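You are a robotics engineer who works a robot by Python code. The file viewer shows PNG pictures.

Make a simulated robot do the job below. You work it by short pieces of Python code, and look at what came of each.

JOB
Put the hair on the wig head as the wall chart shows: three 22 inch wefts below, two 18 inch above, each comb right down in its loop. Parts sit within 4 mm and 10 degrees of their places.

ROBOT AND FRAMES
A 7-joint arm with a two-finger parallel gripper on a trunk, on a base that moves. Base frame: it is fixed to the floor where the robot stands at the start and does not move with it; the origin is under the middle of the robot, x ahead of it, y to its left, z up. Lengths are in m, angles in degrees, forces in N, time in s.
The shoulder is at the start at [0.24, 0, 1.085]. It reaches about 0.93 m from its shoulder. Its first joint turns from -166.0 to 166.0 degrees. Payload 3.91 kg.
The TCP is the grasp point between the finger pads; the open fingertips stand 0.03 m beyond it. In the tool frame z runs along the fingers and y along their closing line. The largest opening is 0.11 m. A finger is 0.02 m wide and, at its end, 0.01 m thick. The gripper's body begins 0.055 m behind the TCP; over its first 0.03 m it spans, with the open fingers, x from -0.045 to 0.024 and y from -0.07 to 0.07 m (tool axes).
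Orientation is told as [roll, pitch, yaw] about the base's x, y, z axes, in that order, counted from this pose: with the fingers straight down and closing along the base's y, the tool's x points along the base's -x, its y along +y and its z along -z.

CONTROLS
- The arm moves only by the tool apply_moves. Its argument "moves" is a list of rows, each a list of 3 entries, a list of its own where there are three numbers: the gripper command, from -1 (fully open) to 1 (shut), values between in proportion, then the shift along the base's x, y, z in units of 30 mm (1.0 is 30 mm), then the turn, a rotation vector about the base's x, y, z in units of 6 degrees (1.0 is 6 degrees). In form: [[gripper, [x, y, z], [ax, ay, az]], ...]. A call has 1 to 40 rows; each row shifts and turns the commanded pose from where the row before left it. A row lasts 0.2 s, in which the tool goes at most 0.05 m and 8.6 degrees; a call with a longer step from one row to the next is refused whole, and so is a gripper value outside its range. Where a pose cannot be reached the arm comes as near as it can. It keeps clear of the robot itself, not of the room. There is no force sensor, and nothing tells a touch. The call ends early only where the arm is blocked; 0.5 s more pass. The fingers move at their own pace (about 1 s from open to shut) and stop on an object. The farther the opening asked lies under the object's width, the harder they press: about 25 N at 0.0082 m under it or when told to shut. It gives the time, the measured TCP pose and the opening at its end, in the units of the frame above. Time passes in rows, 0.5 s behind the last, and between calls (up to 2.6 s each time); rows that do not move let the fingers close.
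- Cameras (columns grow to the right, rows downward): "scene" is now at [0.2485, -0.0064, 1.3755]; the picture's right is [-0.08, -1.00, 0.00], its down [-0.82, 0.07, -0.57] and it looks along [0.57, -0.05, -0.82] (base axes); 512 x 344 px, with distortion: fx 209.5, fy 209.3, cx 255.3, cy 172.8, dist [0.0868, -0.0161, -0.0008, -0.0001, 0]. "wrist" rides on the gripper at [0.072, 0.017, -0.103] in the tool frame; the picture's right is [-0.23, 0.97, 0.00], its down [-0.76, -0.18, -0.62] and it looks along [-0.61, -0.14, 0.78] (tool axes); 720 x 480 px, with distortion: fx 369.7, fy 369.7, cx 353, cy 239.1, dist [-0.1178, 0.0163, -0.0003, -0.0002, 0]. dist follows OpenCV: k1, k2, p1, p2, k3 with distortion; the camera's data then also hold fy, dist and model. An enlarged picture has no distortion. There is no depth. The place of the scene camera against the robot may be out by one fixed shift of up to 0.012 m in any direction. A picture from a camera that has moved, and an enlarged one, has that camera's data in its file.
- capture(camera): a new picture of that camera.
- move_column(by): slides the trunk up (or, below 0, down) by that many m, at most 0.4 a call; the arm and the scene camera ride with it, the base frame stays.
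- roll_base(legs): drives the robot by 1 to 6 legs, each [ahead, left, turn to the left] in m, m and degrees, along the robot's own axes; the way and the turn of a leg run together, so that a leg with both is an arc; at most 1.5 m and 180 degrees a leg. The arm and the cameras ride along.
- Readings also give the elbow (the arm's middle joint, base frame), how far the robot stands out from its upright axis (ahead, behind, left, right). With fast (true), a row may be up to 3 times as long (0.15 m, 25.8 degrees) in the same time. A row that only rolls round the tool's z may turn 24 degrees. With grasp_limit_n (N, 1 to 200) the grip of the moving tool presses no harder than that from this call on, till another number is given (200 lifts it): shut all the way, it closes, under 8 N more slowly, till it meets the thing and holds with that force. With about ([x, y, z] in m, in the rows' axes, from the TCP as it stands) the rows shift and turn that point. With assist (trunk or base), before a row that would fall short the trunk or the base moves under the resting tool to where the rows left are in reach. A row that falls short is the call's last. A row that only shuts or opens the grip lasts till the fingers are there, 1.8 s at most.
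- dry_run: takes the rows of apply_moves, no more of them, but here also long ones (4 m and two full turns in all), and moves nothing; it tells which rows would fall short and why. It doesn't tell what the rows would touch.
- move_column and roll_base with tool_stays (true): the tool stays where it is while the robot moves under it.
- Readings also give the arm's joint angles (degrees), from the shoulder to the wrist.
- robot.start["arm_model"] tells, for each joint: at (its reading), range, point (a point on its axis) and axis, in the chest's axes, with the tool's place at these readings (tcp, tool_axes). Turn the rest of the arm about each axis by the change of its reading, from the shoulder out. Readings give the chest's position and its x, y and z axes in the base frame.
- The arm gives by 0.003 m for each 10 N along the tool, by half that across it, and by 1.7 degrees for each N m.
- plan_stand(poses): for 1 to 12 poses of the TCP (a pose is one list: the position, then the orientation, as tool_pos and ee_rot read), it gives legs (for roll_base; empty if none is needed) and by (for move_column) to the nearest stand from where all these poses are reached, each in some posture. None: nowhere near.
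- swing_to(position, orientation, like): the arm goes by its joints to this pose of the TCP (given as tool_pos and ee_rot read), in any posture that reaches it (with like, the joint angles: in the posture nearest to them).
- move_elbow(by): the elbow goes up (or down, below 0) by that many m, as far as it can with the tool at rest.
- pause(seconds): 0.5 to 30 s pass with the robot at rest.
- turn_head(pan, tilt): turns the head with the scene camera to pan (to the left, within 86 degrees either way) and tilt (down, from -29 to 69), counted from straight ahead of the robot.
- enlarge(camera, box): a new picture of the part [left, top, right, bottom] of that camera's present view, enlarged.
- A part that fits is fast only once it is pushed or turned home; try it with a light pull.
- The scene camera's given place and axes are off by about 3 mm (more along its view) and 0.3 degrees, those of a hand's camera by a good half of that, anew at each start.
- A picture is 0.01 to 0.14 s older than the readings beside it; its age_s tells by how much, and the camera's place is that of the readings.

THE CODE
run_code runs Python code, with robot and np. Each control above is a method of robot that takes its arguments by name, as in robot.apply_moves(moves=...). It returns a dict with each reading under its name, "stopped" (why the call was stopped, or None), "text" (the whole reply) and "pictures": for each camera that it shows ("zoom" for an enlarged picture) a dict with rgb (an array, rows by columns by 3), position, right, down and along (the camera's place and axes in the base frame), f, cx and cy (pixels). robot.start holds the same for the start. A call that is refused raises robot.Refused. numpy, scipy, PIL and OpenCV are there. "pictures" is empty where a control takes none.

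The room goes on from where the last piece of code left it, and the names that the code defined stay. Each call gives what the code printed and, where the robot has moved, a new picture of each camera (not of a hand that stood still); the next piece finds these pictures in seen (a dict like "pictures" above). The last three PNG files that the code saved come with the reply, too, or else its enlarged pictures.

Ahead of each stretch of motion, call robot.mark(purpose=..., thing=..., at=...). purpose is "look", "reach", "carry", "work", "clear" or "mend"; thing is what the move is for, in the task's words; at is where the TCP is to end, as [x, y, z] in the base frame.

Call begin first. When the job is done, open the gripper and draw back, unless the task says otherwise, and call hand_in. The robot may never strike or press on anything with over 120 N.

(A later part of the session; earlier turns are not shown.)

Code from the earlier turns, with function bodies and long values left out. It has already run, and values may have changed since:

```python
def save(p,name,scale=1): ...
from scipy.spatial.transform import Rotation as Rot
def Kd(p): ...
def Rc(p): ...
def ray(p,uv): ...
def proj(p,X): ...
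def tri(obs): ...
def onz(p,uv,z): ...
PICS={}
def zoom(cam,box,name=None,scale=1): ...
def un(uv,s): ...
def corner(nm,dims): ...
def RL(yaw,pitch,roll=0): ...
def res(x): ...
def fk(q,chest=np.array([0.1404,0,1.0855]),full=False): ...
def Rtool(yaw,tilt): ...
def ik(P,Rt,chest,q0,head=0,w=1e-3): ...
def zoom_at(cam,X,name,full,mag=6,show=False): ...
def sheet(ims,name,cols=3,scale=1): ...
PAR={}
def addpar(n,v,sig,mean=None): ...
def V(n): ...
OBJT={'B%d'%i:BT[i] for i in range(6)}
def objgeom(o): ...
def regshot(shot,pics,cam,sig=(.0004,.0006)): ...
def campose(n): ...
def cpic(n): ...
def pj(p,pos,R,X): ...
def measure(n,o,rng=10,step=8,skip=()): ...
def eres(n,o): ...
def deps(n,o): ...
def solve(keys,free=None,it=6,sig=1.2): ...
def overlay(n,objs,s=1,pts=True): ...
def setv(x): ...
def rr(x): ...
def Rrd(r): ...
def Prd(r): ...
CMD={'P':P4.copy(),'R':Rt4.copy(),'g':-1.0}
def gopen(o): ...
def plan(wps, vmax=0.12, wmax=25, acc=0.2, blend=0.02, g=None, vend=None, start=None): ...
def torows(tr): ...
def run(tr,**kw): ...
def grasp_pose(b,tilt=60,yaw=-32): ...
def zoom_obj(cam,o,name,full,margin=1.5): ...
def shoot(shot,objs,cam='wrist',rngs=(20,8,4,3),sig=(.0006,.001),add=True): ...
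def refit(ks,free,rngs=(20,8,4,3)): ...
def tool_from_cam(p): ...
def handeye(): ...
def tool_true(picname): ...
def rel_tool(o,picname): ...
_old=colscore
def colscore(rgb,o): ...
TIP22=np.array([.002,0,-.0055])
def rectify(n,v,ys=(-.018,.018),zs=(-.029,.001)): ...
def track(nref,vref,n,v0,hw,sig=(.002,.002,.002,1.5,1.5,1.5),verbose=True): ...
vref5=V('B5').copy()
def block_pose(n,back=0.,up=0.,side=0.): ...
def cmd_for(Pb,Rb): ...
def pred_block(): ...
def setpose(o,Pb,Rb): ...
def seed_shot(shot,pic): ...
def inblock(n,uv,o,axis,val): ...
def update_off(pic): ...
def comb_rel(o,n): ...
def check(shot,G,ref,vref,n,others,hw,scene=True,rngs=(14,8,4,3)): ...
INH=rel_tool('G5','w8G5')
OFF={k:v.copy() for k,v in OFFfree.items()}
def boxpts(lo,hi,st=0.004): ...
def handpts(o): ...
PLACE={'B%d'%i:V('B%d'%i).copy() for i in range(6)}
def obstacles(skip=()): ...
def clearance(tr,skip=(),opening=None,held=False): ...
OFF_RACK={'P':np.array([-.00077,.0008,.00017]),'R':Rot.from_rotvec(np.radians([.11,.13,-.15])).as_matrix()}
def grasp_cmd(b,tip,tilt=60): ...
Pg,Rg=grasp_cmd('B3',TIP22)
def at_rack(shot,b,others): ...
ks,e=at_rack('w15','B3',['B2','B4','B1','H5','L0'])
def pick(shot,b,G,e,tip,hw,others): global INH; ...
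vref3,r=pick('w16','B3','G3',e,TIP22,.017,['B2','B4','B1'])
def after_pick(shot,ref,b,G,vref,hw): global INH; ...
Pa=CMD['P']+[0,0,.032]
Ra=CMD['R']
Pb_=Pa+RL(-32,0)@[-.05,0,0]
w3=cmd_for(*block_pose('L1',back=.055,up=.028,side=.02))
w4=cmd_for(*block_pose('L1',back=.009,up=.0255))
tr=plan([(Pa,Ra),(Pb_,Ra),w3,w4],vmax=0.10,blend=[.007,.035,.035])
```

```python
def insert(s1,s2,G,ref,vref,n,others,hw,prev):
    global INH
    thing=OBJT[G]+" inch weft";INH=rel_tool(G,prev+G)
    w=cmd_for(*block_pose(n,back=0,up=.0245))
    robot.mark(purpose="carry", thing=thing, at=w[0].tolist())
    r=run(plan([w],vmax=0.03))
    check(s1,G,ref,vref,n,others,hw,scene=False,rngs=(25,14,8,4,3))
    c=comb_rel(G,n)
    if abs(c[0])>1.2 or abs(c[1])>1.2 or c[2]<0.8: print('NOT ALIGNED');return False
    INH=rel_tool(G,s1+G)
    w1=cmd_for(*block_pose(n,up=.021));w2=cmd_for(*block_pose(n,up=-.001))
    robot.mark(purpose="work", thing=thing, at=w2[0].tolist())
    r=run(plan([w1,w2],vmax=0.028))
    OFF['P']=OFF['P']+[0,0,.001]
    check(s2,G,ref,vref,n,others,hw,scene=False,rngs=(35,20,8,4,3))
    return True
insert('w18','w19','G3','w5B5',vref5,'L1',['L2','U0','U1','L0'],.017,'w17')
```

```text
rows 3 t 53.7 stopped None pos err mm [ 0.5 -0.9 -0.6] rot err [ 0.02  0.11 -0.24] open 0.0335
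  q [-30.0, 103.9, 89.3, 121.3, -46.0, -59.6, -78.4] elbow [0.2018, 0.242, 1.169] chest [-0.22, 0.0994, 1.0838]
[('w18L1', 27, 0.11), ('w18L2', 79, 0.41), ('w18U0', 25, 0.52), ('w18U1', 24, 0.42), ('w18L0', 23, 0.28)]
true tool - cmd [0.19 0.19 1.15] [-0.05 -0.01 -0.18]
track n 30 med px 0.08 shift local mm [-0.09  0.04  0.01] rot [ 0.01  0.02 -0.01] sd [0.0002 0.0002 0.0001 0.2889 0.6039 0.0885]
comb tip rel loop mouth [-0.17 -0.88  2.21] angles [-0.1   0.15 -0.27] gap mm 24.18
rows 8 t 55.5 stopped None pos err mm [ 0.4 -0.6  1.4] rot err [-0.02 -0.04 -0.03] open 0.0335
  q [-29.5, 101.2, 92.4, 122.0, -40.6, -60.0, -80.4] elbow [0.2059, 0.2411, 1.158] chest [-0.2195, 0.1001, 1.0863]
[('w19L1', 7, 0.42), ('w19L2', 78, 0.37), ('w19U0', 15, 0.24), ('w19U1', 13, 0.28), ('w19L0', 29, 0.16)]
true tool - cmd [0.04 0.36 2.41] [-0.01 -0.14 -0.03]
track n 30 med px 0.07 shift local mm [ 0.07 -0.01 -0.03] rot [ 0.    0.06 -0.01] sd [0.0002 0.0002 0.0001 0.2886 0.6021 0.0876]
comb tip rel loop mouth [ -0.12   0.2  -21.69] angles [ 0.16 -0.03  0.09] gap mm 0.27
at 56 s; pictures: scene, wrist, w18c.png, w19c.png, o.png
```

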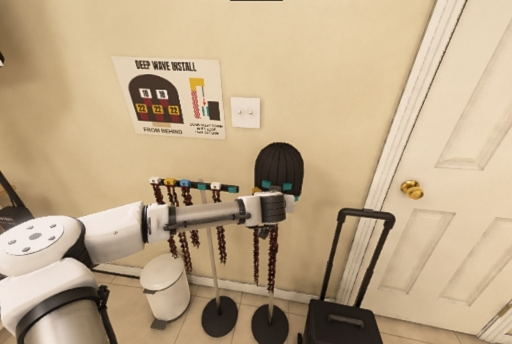

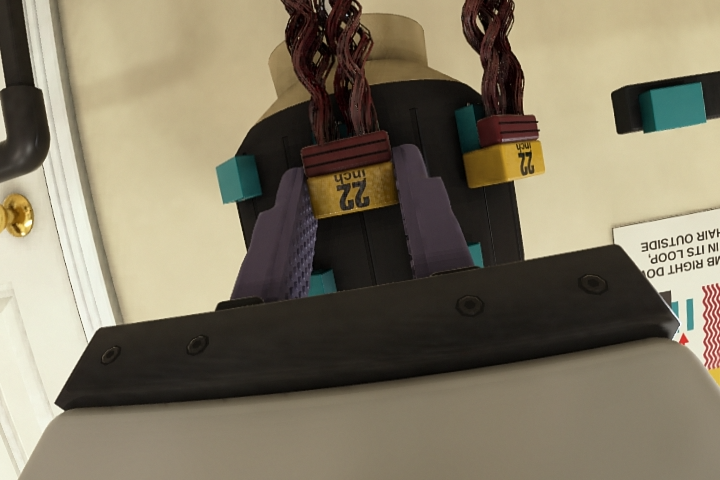

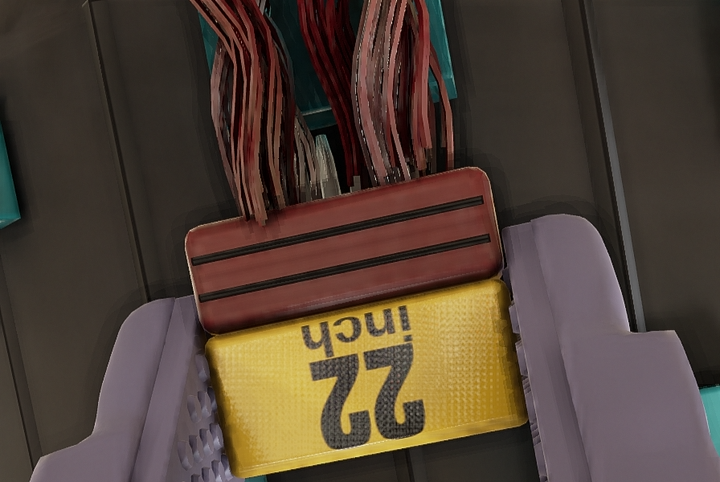

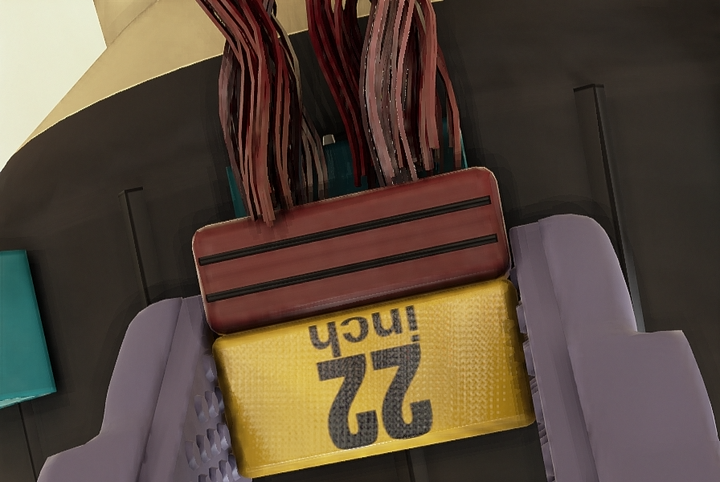

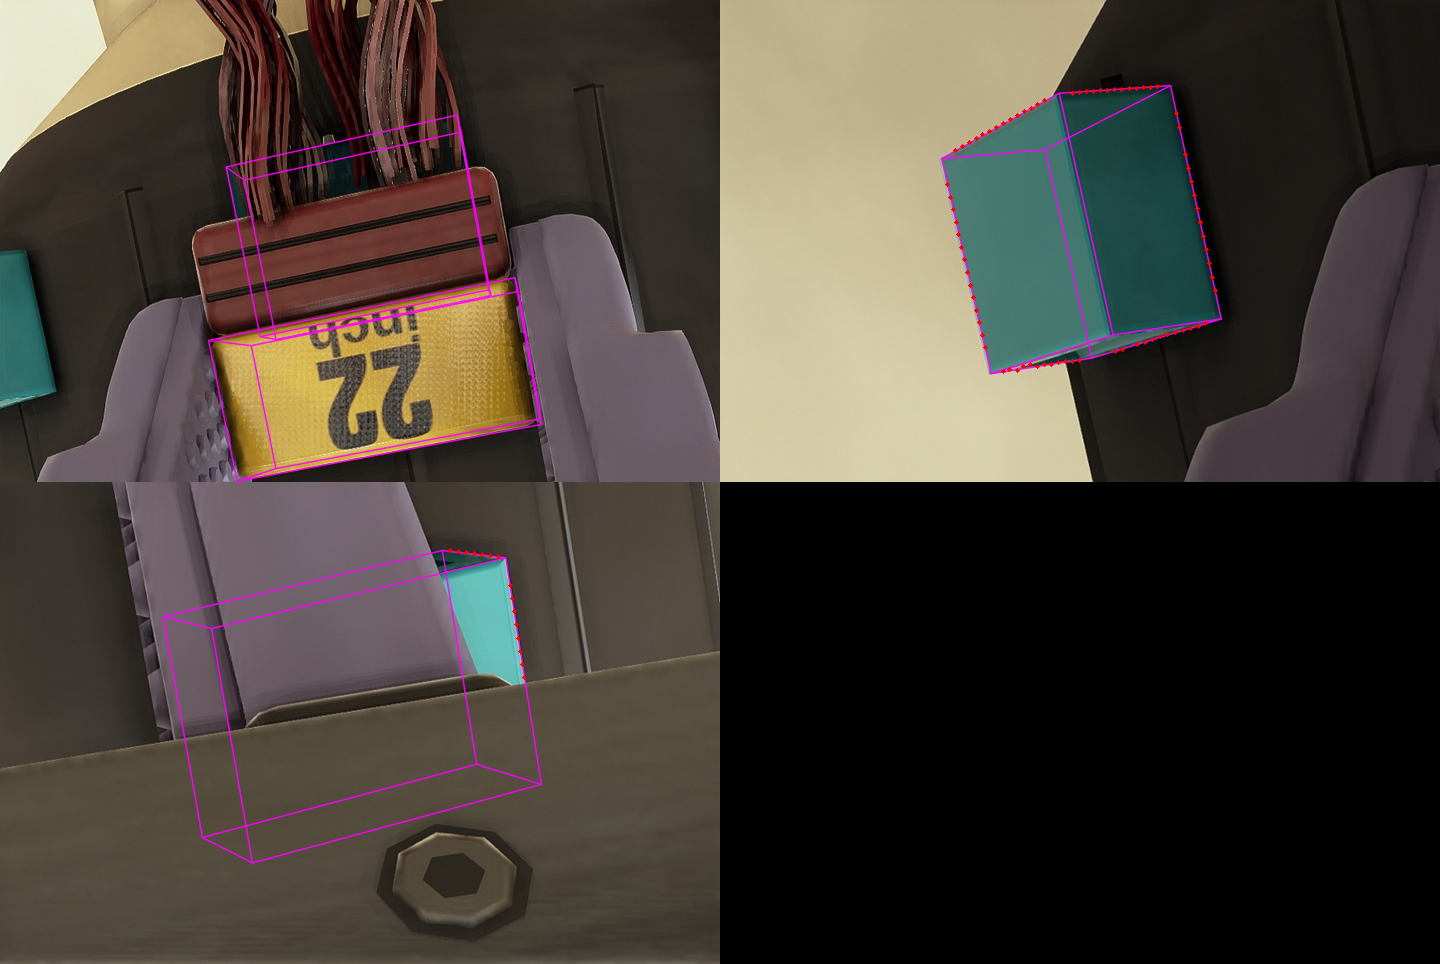

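```python
OFF_RACK={'P':np.array([-.0005,.0001,.0009]),'R':Rot.from_rotvec(np.radians([-.03,.03,0])).as_matrix()}
def release(b,G,o):
    PLACE[b]=V(G).copy()
    robot.mark(purpose="clear", thing=OBJT[b]+" inch weft", at=CMD['P'].tolist())
    return run([(CMD['P'],CMD['R'],gopen(o))])
r=release('B3','G3',.047)
Pg,Rg=grasp_cmd('B1',TIP22)
tr=plan([(CMD['P']-.07*CMD['R'][:,2],CMD['R']),(Pg-.075*Rg[:,2],Rg),(Pg,Rg)],vmax=0.16,wmax=35,blend=.04)
clearance(tr[6:-6]);d=robot.dry_run(moves=torows(tr))['text'];print(d,len(tr))
if d.startswith('every'):
    robot.mark(purpose="reach", thing="22 inch weft", at=Pg.tolist())
    r=run(tr)
    ks,e=at_rack('w20','B1',['B2','B0','B4'])
```

```text
rows 1 t 56.4 stopped None pos err mm [-0.3 -0.2 -0.3] rot err [-0.02 -0.04 -0.03] open 0.0475
  q [-29.5, 101.0, 92.5, 122.1, -40.3, -60.1, -80.5] elbow [0.2073, 0.2451, 1.1537] chest [-0.2195, 0.1001, 1.0862]
clearance mm {'B1': 36.1, 'B2': 36.7, 'B0': 37.1, 'B3': 47.4, 'B1hair': 47.4, 'B2hair': 47.8, 'B0hair': 47.8}
every row is in reach 26
rows 26 t 61.8 stopped None pos err mm [-1.2 -1.  -0.9] rot err [-0.21  0.02  0.04] open 0.0475
  q [-51.3, 96.8, 93.8, 82.6, -99.2, -27.1, 2.0] elbow [0.1336, 0.3581, 1.1217] chest [-0.2202, 0.099, 1.0826]
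[('w20B1', 42, 0.51), ('w20B2', 39, 0.28), ('w20B0', 23, 0.84), ('w20B4', 41, 0.39)]
true tool - cmd [-1.32  0.34  0.56] [-0.1   0.12 -0.1 ]
tip rel block centre [ 1.1735 -0.3054 -5.8561]
at 62 s; pictures: scene, wrist, o.png
```

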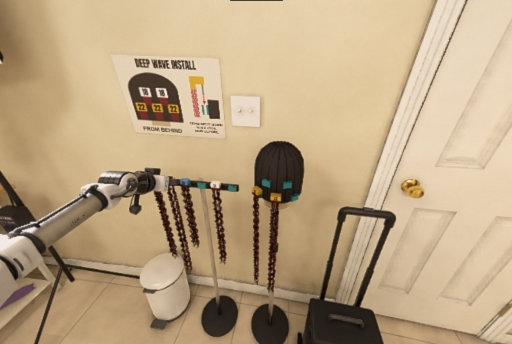

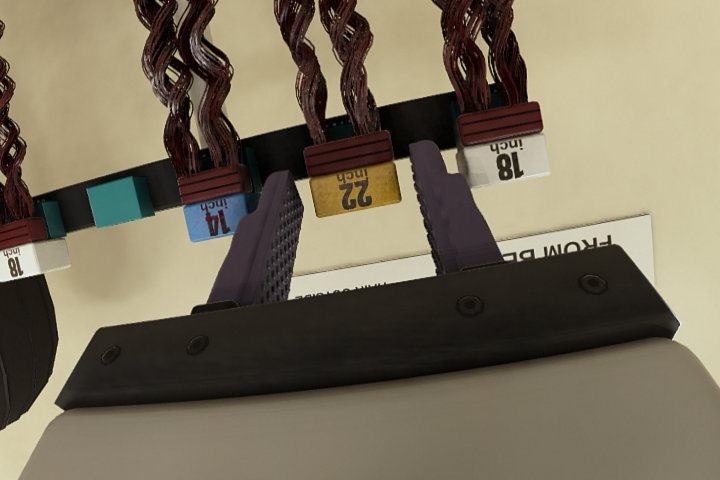

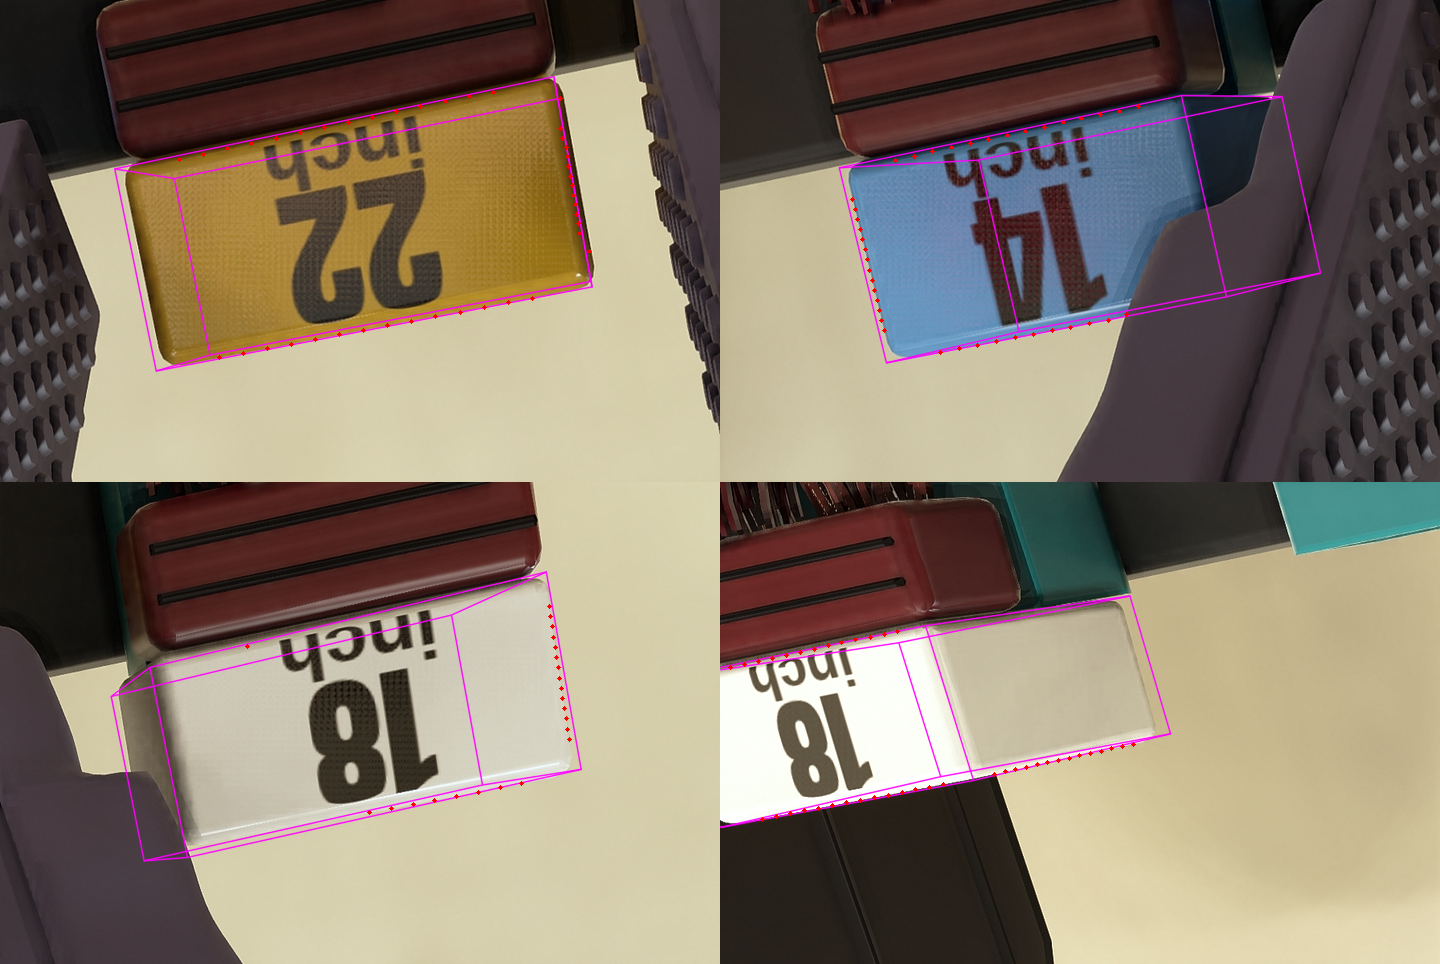

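```python
v=track('w5B5',vref5,'w20B1',V('B1').copy(),.017,sig=(.002,.002,.002,.4,.4,.5));V('B1')[:]=v
Pt,Rt=tool_true('w20B1');e=RL(-32,0).T@(Pt+Rt@[0,.0005,.03]-objgeom('B1')[0]);print(e*1000)
vref1,r=pick('w21','B1','G1',e,TIP22,.017,['B2','B0','B4'])
V('G1')[:]=track('w5B5',vref5,'w21B1',vref1.copy(),.017,sig=(.002,.002,.002,.4,.7,1));INH=rel_tool('G1','w21B1');print(INH[0]);PLACE.pop('B1')
Pa=CMD['P']+[0,0,.032];Ra=CMD['R'];Pb_=Pa+RL(-32,0)@[-.055,0,0]
OFF['P']=np.array([.0002,.0005,.001])
wm=cmd_for(*block_pose('L1',back=.06,up=.03,side=.04))
w3=cmd_for(*block_pose('L2',back=.055,up=.028,side=.01));w4=cmd_for(*block_pose('L2',back=.009,up=.0255))
tr=plan([(Pa,Ra),(Pb_,Ra),wm,w3,w4],vmax=0.12,wmax=30,blend=[.007,.04,.06,.035])
clearance(tr[9:],opening=.033,held=True);print(robot.dry_run(moves=torows(tr))['text'],len(tr))
sheet([PICS['w21B1']],'o.png',1)
```

```text
track n 30 med px 0.08 shift local mm [-0.08  0.38  0.01] rot [-0.1   0.01  0.16] sd [0.0002 0.0002 0.0001 0.377  0.3815 0.0808]
[ 1.2585 -0.7084 -5.861 ]
rows 2 t 62.7 stopped None pos err mm [-0.7 -0.6  0.5] rot err [-0.21  0.02  0.04] open 0.0332
  q [-51.1, 96.7, 93.5, 82.2, -99.3, -27.4, 2.4] elbow [0.1319, 0.3534, 1.1211] chest [-0.2203, 0.099, 1.0826]
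[('w21B2', 53, 0.23), ('w21B0', 23, 0.76), ('w21B4', 40, 0.34)]
true tool - cmd [-1.04  0.05  0.74] [-0.11  0.16 -0.15]
track n 30 med px 0.1 shift local mm [-0.09 -0.24 -0.04] rot [-0.02  0.06  0.14] sd [0.0002 0.0002 0.0001 0.375  0.6066 0.0875]
[-0.01    0.0004  0.021 ]
clearance mm {'L2': 4.4, 'U1': 5.8, 'head': 10.3, 'B3': 22.6, 'B3hair': 25.0, 'rail': 27.5, 'B0': 30.4}
Traceback (most recent call last):
  File "code41", line 11, in <module>
    clearance(tr[9:],opening=.033,held=True);print(robot.dry_run(moves=torows(tr))['text'],len(tr))
                                                   ~~~~~~~~~~~~~^^^^^^^^^^^^^^^^^^
Refused: the rows must be a list of 1 to 40 entries
at 63 s; pictures: scene, wrist, 195_zoom.png, 196_zoom.png, 197_zoom.png
```

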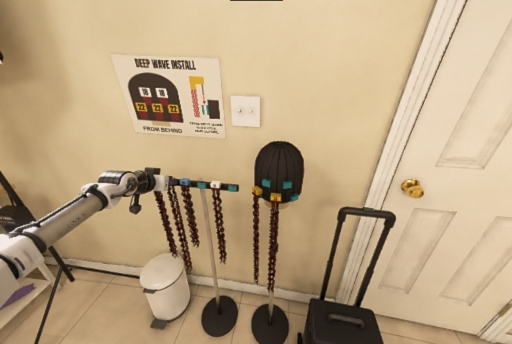

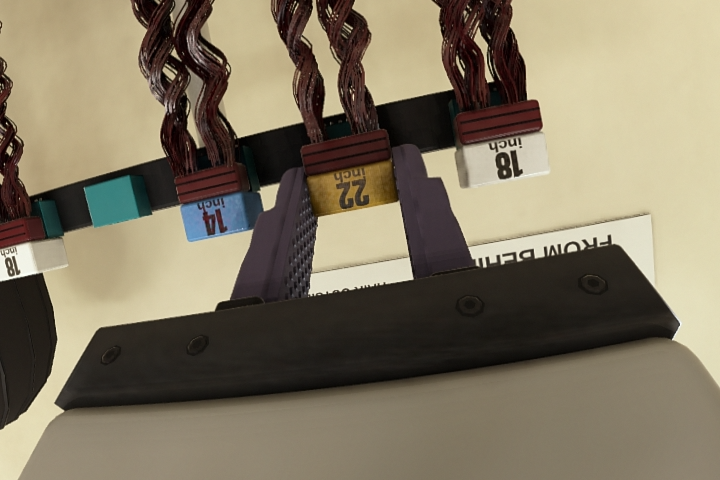

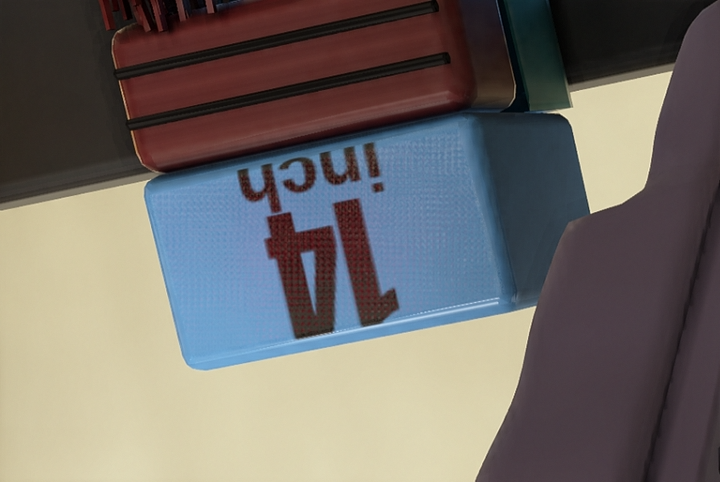

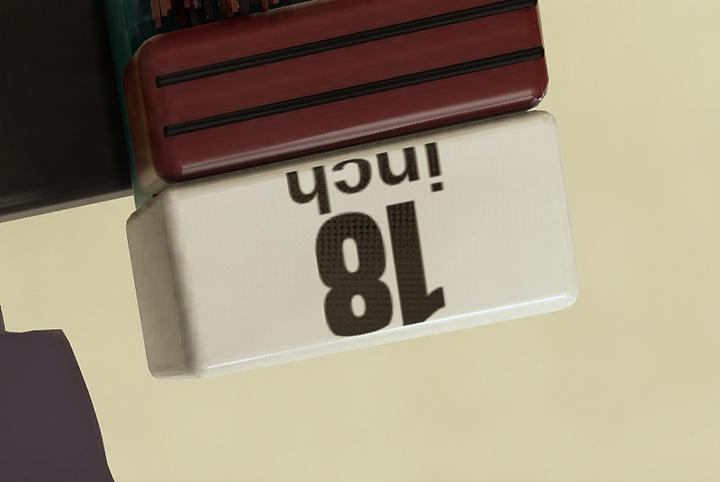

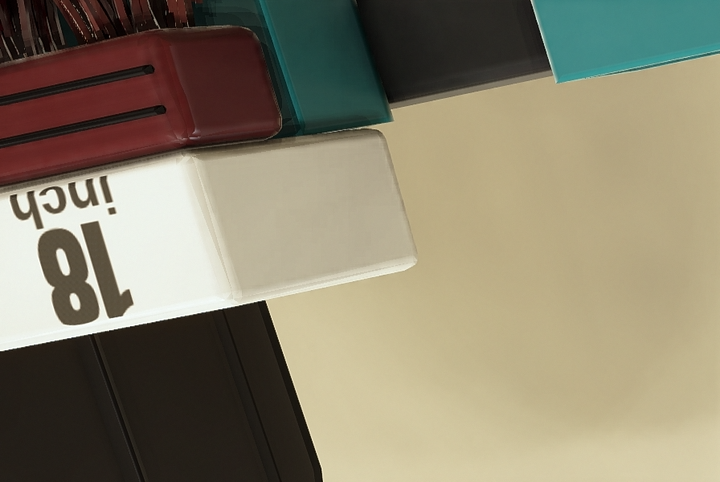

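```python
def liftcheck(tr):
    print([tuple(np.round((RL(-32,0).T@(p-CMD['P']))[[0,2]]*1000,1)) for p,_,_ in tr[:10]])
Pa=CMD['P']+[0,0,.038];Pb_=Pa+RL(-32,0)@[-.06,0,0]
wm=cmd_for(*block_pose('L1',back=.07,up=.03,side=.02))
tr=plan([(Pa,Ra),(Pb_,Ra),wm,w3,w4],vmax=0.16,wmax=35,blend=[.008,.04,.06,.035])
liftcheck(tr);clearance(tr[9:],opening=.033,held=True);print(robot.dry_run(moves=torows(tr))['text'],len(tr))
```

```text
[(np.float64(0.0), np.float64(0.8)), (np.float64(0.0), np.float64(3.3)), (np.float64(0.0), np.float64(8.0)), (np.float64(0.0), np.float64(15.0)), (np.float64(0.0), np.float64(24.6)), (np.float64(-2.3), np.float64(36.3)), (np.float64(-16.9), np.float64(38.0)), (np.float64(-34.6), np.float64(38.0)), (np.float64(-52.6), np.float64(37.7)), (np.float64(-62.7), np.float64(37.0))]
clearance mm {'L2': 4.4, 'U1': 5.8, 'head': 10.3, 'B3': 31.2, 'B3hair': 32.1, 'B2': 42.7, 'L1': 44.6}
every row is in reach 36
at 63 s; pictures: scene, wrist
```

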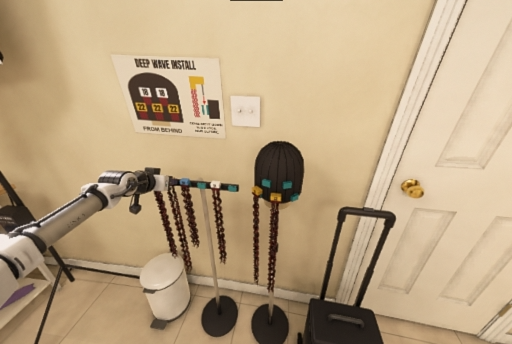

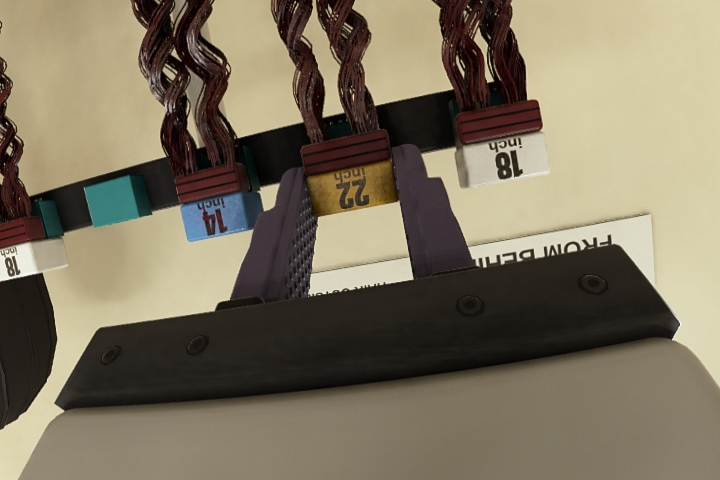

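```python
robot.mark(purpose="carry", thing="22 inch weft", at=w4[0].tolist())
r=run(tr)
st=check('w22','G1','w5B5',vref5,'L2',['U1','L1','U0'],.017,rngs=(35,20,8,4,3))
```

```text
rows 36 t 70.3 stopped None pos err mm [-0.4 -0.5 -0.3] rot err [ 0.04 -0.27 -0.22] open 0.0332
  q [5.7, 106.9, 97.2, 98.7, -51.9, -103.1, -110.3] elbow [0.22, 0.0302, 1.1883] chest [-0.2198, 0.1004, 1.0856]
[('w22L2', 19, 1.81), ('w22U1', 26, 0.53), ('w22L1', 29, 0.36), ('w22U0', 27, 0.43)]
true tool - cmd [-0.36  0.06  0.86] [0.14 0.1  0.  ]
track n 30 med px 0.09 shift local mm [-0.1   0.06 -0.14] rot [-0.06  0.05  0.01] sd [0.0002 0.0001 0.0001 0.2888 0.6069 0.0873]
comb tip rel loop mouth [-9.69 -0.03  3.31] angles [ 0.09 -0.05  0.25] gap mm 25.26
[('sw22', 0, None), ('sw22', 0, None), ('sw22', 0, None), ('sw22', 0, None), ('sw22', 8, 0.16)]
at 70 s; pictures: scene, wrist, w22c.png, o.png
```

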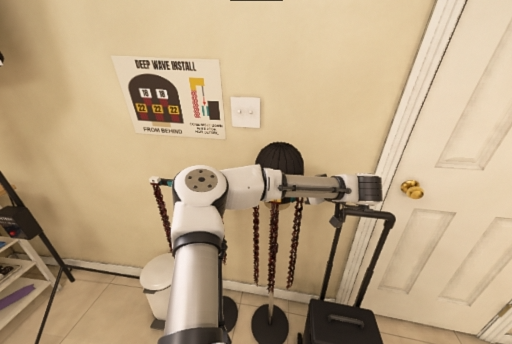

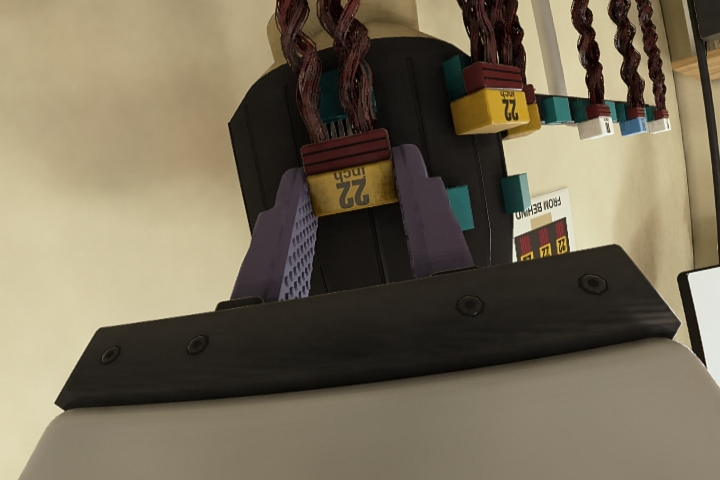

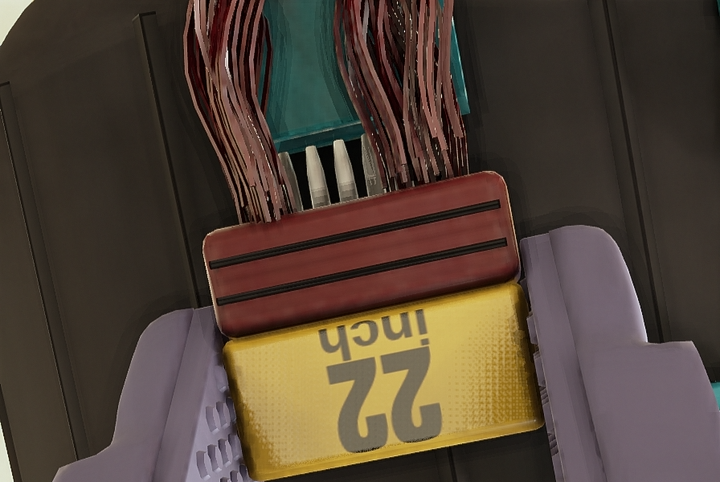

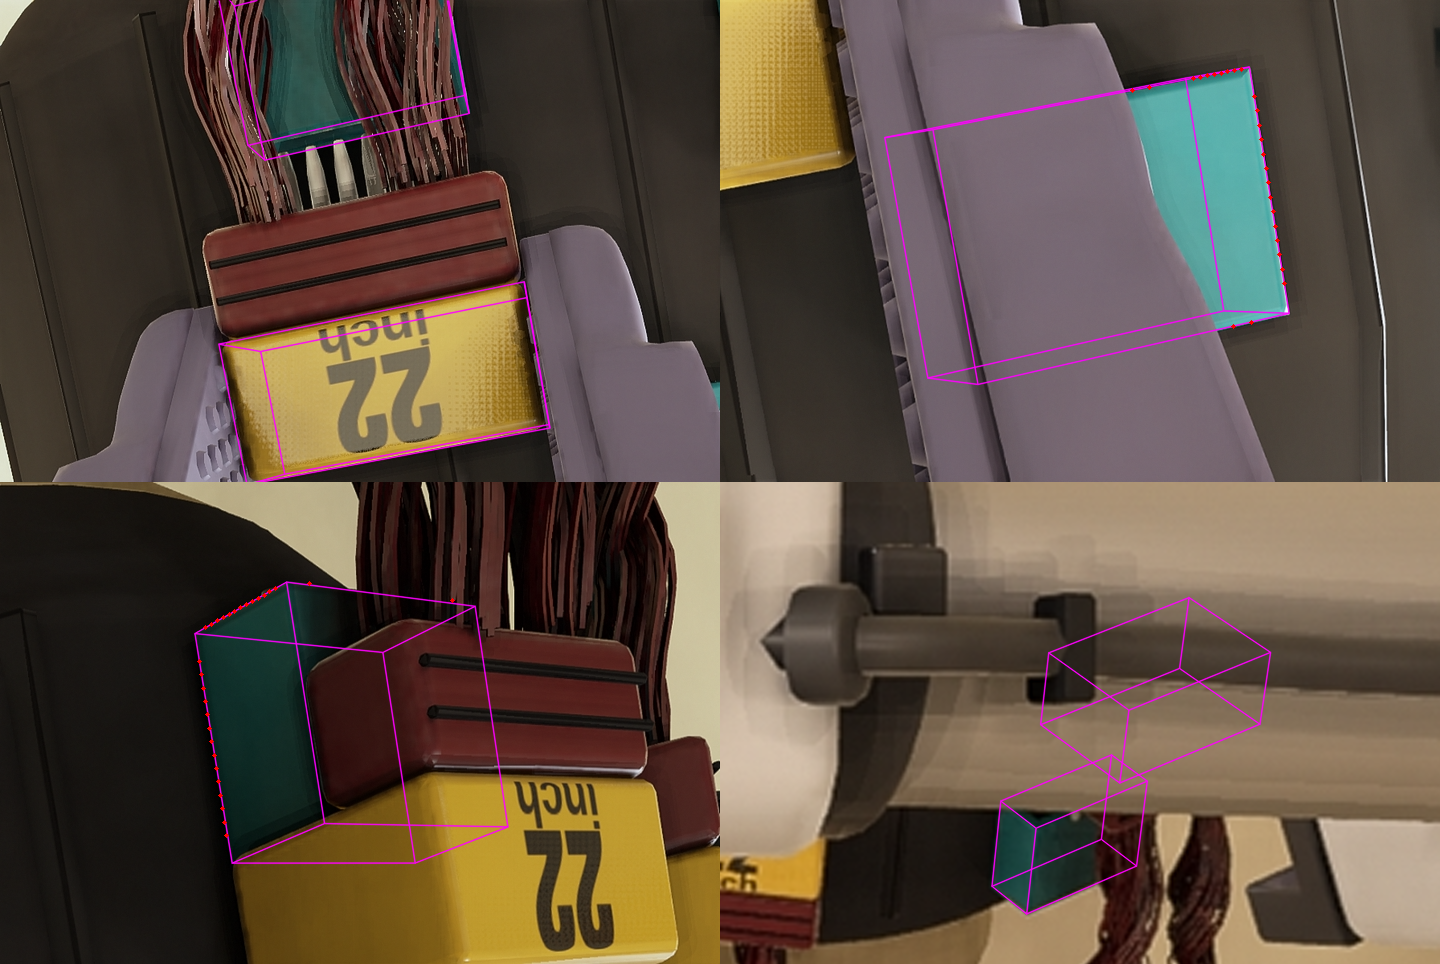

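```python
insert('w23','w24','G1','w5B5',vref5,'L2',['U1','L1','U0'],.017,'w22')
```

```text
rows 3 t 71.4 stopped None pos err mm [-0.8 -1.4  0.3] rot err [-0.19  0.04 -0.21] open 0.0332
  q [5.0, 106.6, 97.0, 97.9, -51.4, -102.0, -109.5] elbow [0.2211, 0.0333, 1.1843] chest [-0.2198, 0.1005, 1.0856]
[('w23L2', 26, 1.7), ('w23U1', 27, 0.38), ('w23L1', 28, 0.22), ('w23U0', 30, 0.17)]
true tool - cmd [0.02 0.1  1.22] [0.   0.13 0.21]
track n 30 med px 0.09 shift local mm [ 0.12 -0.04 -0.04] rot [-0.06  0.07  0.01] sd [0.0002 0.0001 0.0001 0.2891 0.6093 0.0879]
comb tip rel loop mouth [ 0.42 -0.05  2.82] angles [ 0.15  0.12 -0.12] gap mm 24.79
rows 8 t 73.1 stopped None pos err mm [-0.7  0.1  1.2] rot err [ 0.14 -0.08  0.12] open 0.0332
  q [5.6, 104.3, 98.8, 98.2, -49.2, -102.0, -110.8] elbow [0.2237, 0.0303, 1.1691] chest [-0.2198, 0.1005, 1.0857]
[('w24L2', 11, 1.0), ('w24U1', 16, 2.99), ('w24L1', 29, 0.26), ('w24U0', 18, 1.48)]
true tool - cmd [-0.35 -0.17  2.64] [0.16 0.12 0.28]
track n 30 med px 0.09 shift local mm [ 0.05 -0.02  0.  ] rot [-0.05  0.05 -0.01] sd [0.0002 0.0001 0.0001 0.2892 0.6101 0.0876]
comb tip rel loop mouth [ -0.38  -0.09 -21.51] angles [0.02 0.01 0.13] gap mm 0.44
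at 73 s; pictures: scene, wrist, w23c.png, w24c.png, o.png
```

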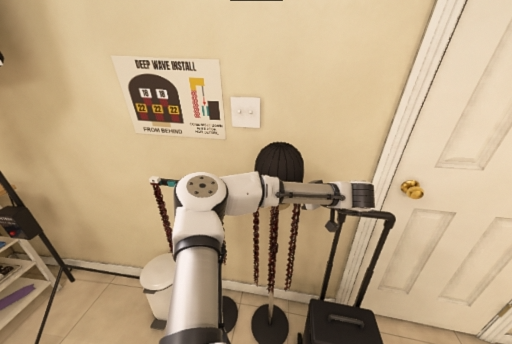

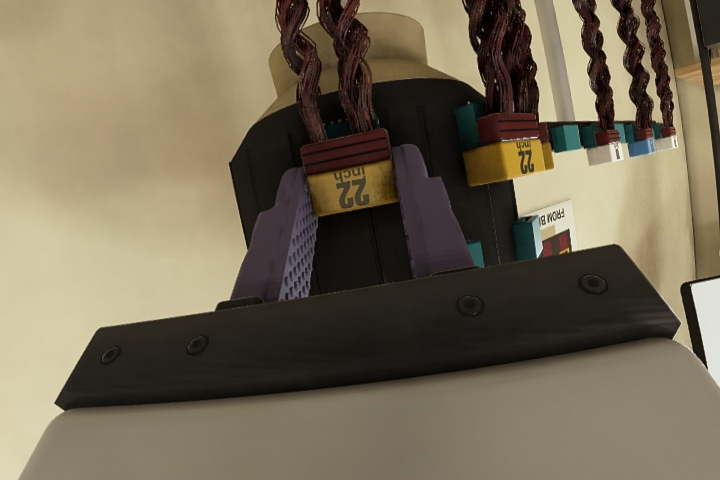

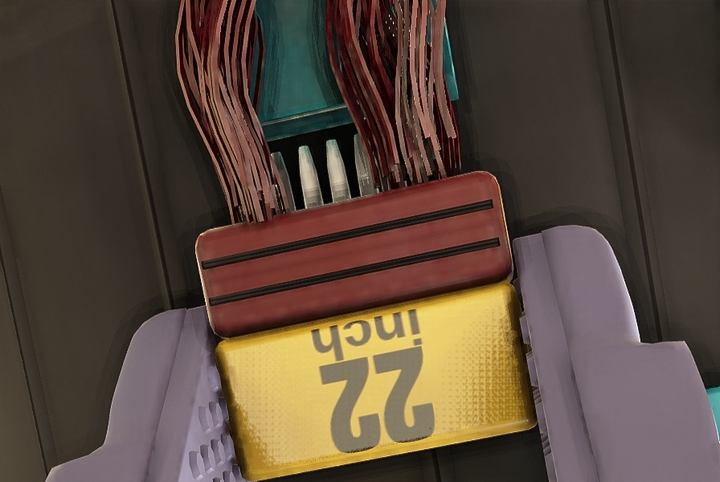

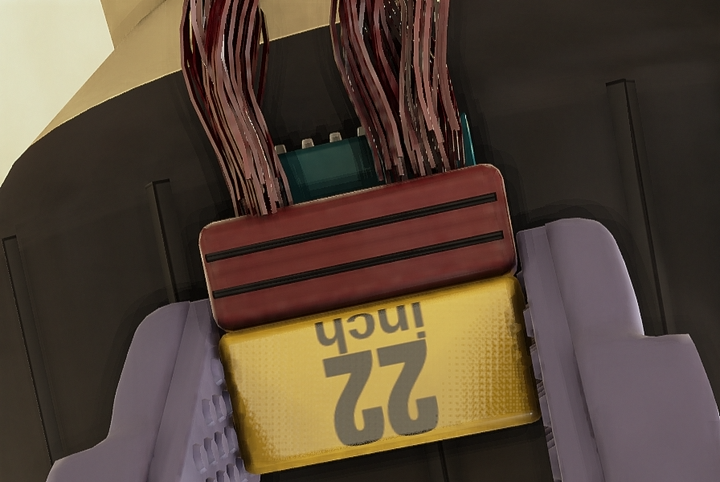

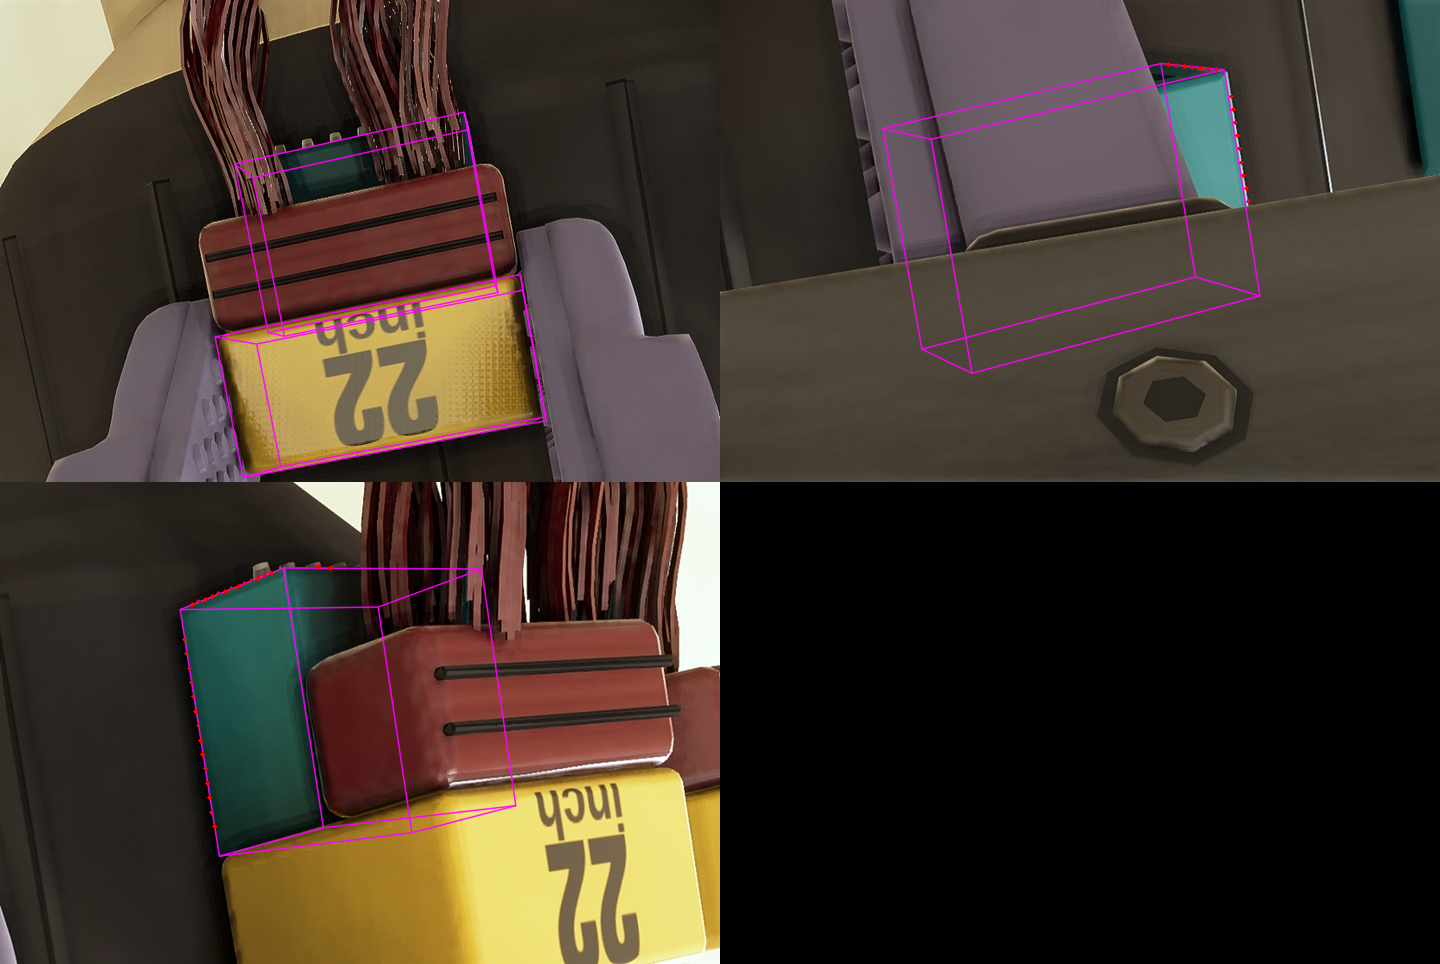

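```python
r=release('B1','G1',.046)
Pg,Rg=grasp_cmd('B4',TIP22)
Rm=Rtool(-25,60);Pm=V('L1')[:3]+RL(-32,0)@[-.095,.0,.06]
tr=plan([(CMD['P']-.065*CMD['R'][:,2],CMD['R']),(Pm,Rm),(Pg-.07*Rg[:,2],Rg),(Pg,Rg)],vmax=0.16,wmax=40,blend=[.04,.05,.04])
clearance(tr[:7]);clearance(tr[7:-7]);clearance(tr[-7:]);d=robot.dry_run(moves=torows(tr))['text'];print(d,len(tr))
```

```text
rows 1 t 73.9 stopped None pos err mm [-1.5 -0.1  0.9] rot err [ 0.11 -0.18  0.14] open 0.0463
  q [5.6, 105.0, 99.5, 98.3, -49.9, -101.5, -111.3] elbow [0.2231, 0.0288, 1.1727] chest [-0.2192, 0.1004, 1.0855]
clearance mm {'B1': 5.7, 'B1hair': 6.9, 'head': 8.2, 'L2': 9.3, 'B3': 21.8, 'U1': 22.3, 'L1': 27.6}
clearance mm {'B1': 41.9, 'U1': 42.2, 'B3': 46.7, 'U0': 48.7, 'head': 52.1, 'B4': 52.2, 'B1hair': 54.8}
clearance mm {'rail': 2.1, 'B4': 7.1, 'B4hair': 8.6, 'B2': 62.5, 'B2hair': 65.2, 'B5': 91.8, 'B5hair': 92.4}
every row is in reach 26
at 74 s; pictures: scene, wrist
```

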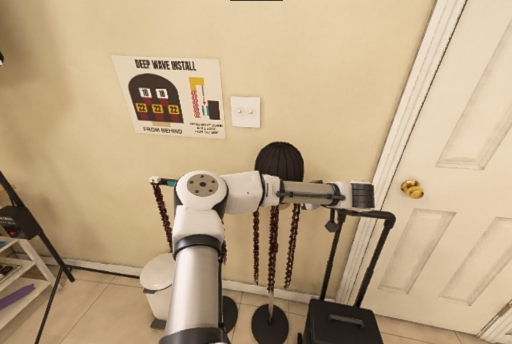

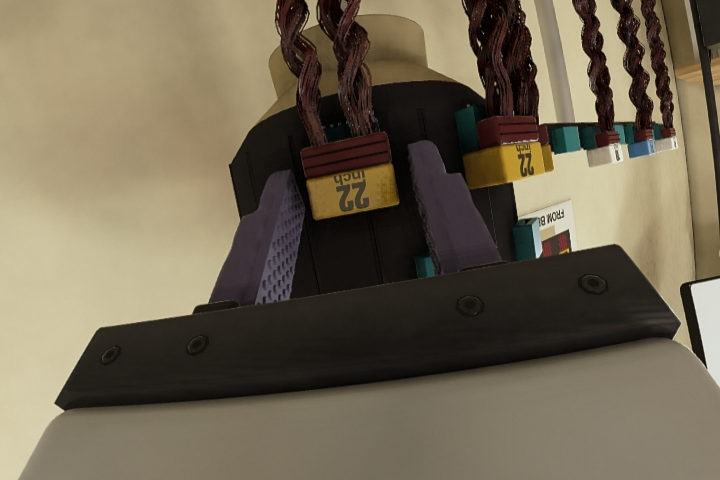

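```python
robot.mark(purpose="reach", thing="18 inch weft", at=Pg.tolist())
r=run(tr)
ks,e=at_rack('w25','B4',['B2','H5','L0','U0'])
```

```text
rows 26 t 79.8 stopped None pos err mm [ 0.  -0.4  2.8] rot err [-0.07  0.06  0.21] open 0.0463
  q [-47.6, 99.7, 93.2, 105.9, -56.6, -34.4, -50.2] elbow [0.1437, 0.3378, 1.1417] chest [-0.2203, 0.0999, 1.0827]
[('w25B4', 16, 0.96), ('w25B2', 69, 0.11), ('w25H5', 66, 0.17), ('w25L0', 7, 0.29), ('w25U0', 40, 0.17)]
true tool - cmd [-0.25  0.12  1.9 ] [-0.1  -0.02  0.12]
tip rel block centre [ 2.2202  0.1994 -4.4621]
at 80 s; pictures: scene, wrist, o.png
```

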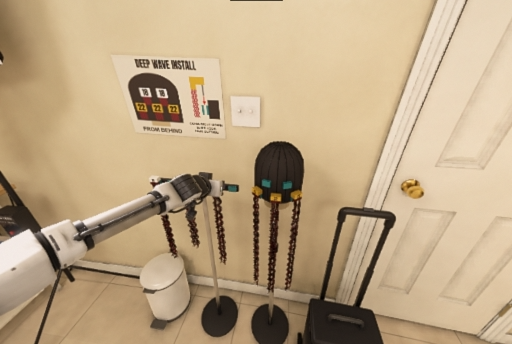

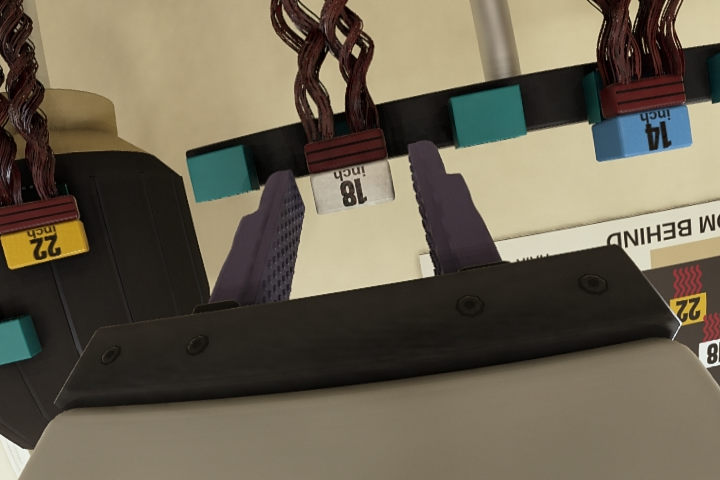

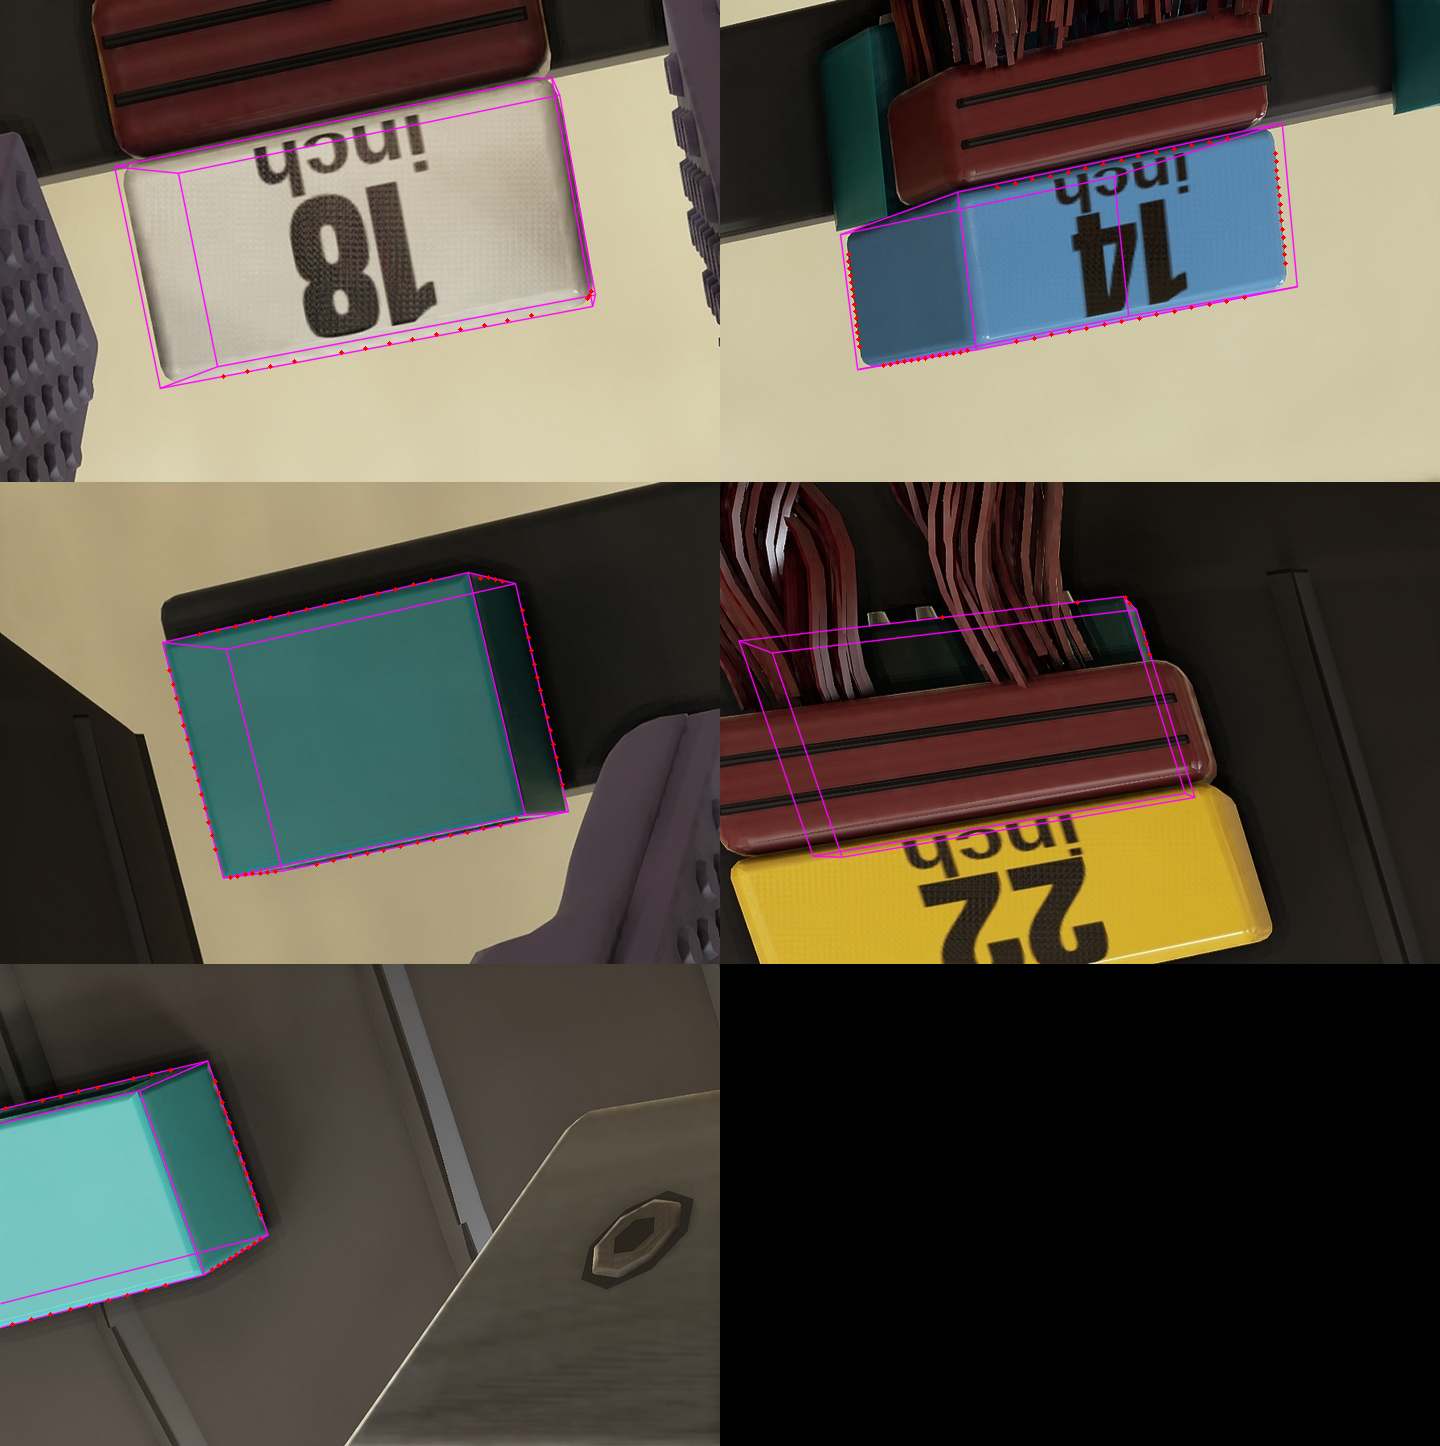

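```python
def colscore(rgb,o):
    if OBJT.get(o)=='18':
        a=rgb.astype(float)+3;s=a.sum(-1);return ((a[...,1]-a[...,2])/s<0.046)&(s>260)&(a[...,1]>a[...,2]-6)&(a[...,1]>0.8*a[...,0])
    return _old(rgb,o)
b4=(vref5+vref3)/2;b4[3:]=[-32,-2.25,0]
addpar('B4',b4,[.002,.002,.001,.3,.3,.3])
k4=[(n,'B4') for n in ['w4B4','w0a','w5B4','w6B4','w15B4','w16B4','w20B4','w21B4','w25B4']]
refit(k4,['B4'],rngs=(10,6,4,3));print(V('B4'),b4,V('Bw18'))
Pt,Rt=tool_true('w25B4');e=RL(-32,0).T@(Pt+Rt@[0,.0005,.03]-objgeom('B4')[0]);print(e*1000)
sheet([overlay(k[0],['B4']) for k in k4[::2]]+[rectify('w25B4',V('B4'))[0]],'o.png',2)
```

```text
[('w4B4', 46, 0.23), ('w0a', 19, 0.18), ('w5B4', 42, 0.3), ('w6B4', 35, 0.34), ('w15B4', 39, 0.12), ('w16B4', 42, 0.31), ('w20B4', 41, 0.12), ('w21B4', 40, 0.11), ('w25B4', 32, 0.61)]
[  0.5379  -0.0527   1.0063 -32.3969  -2.1112  -0.0851] [  0.5381  -0.0525   1.0063 -32.      -2.25     0.    ] [0.0307]
[ 1.9989  0.3336 -4.6234]
at 80 s; pictures: o.png
```

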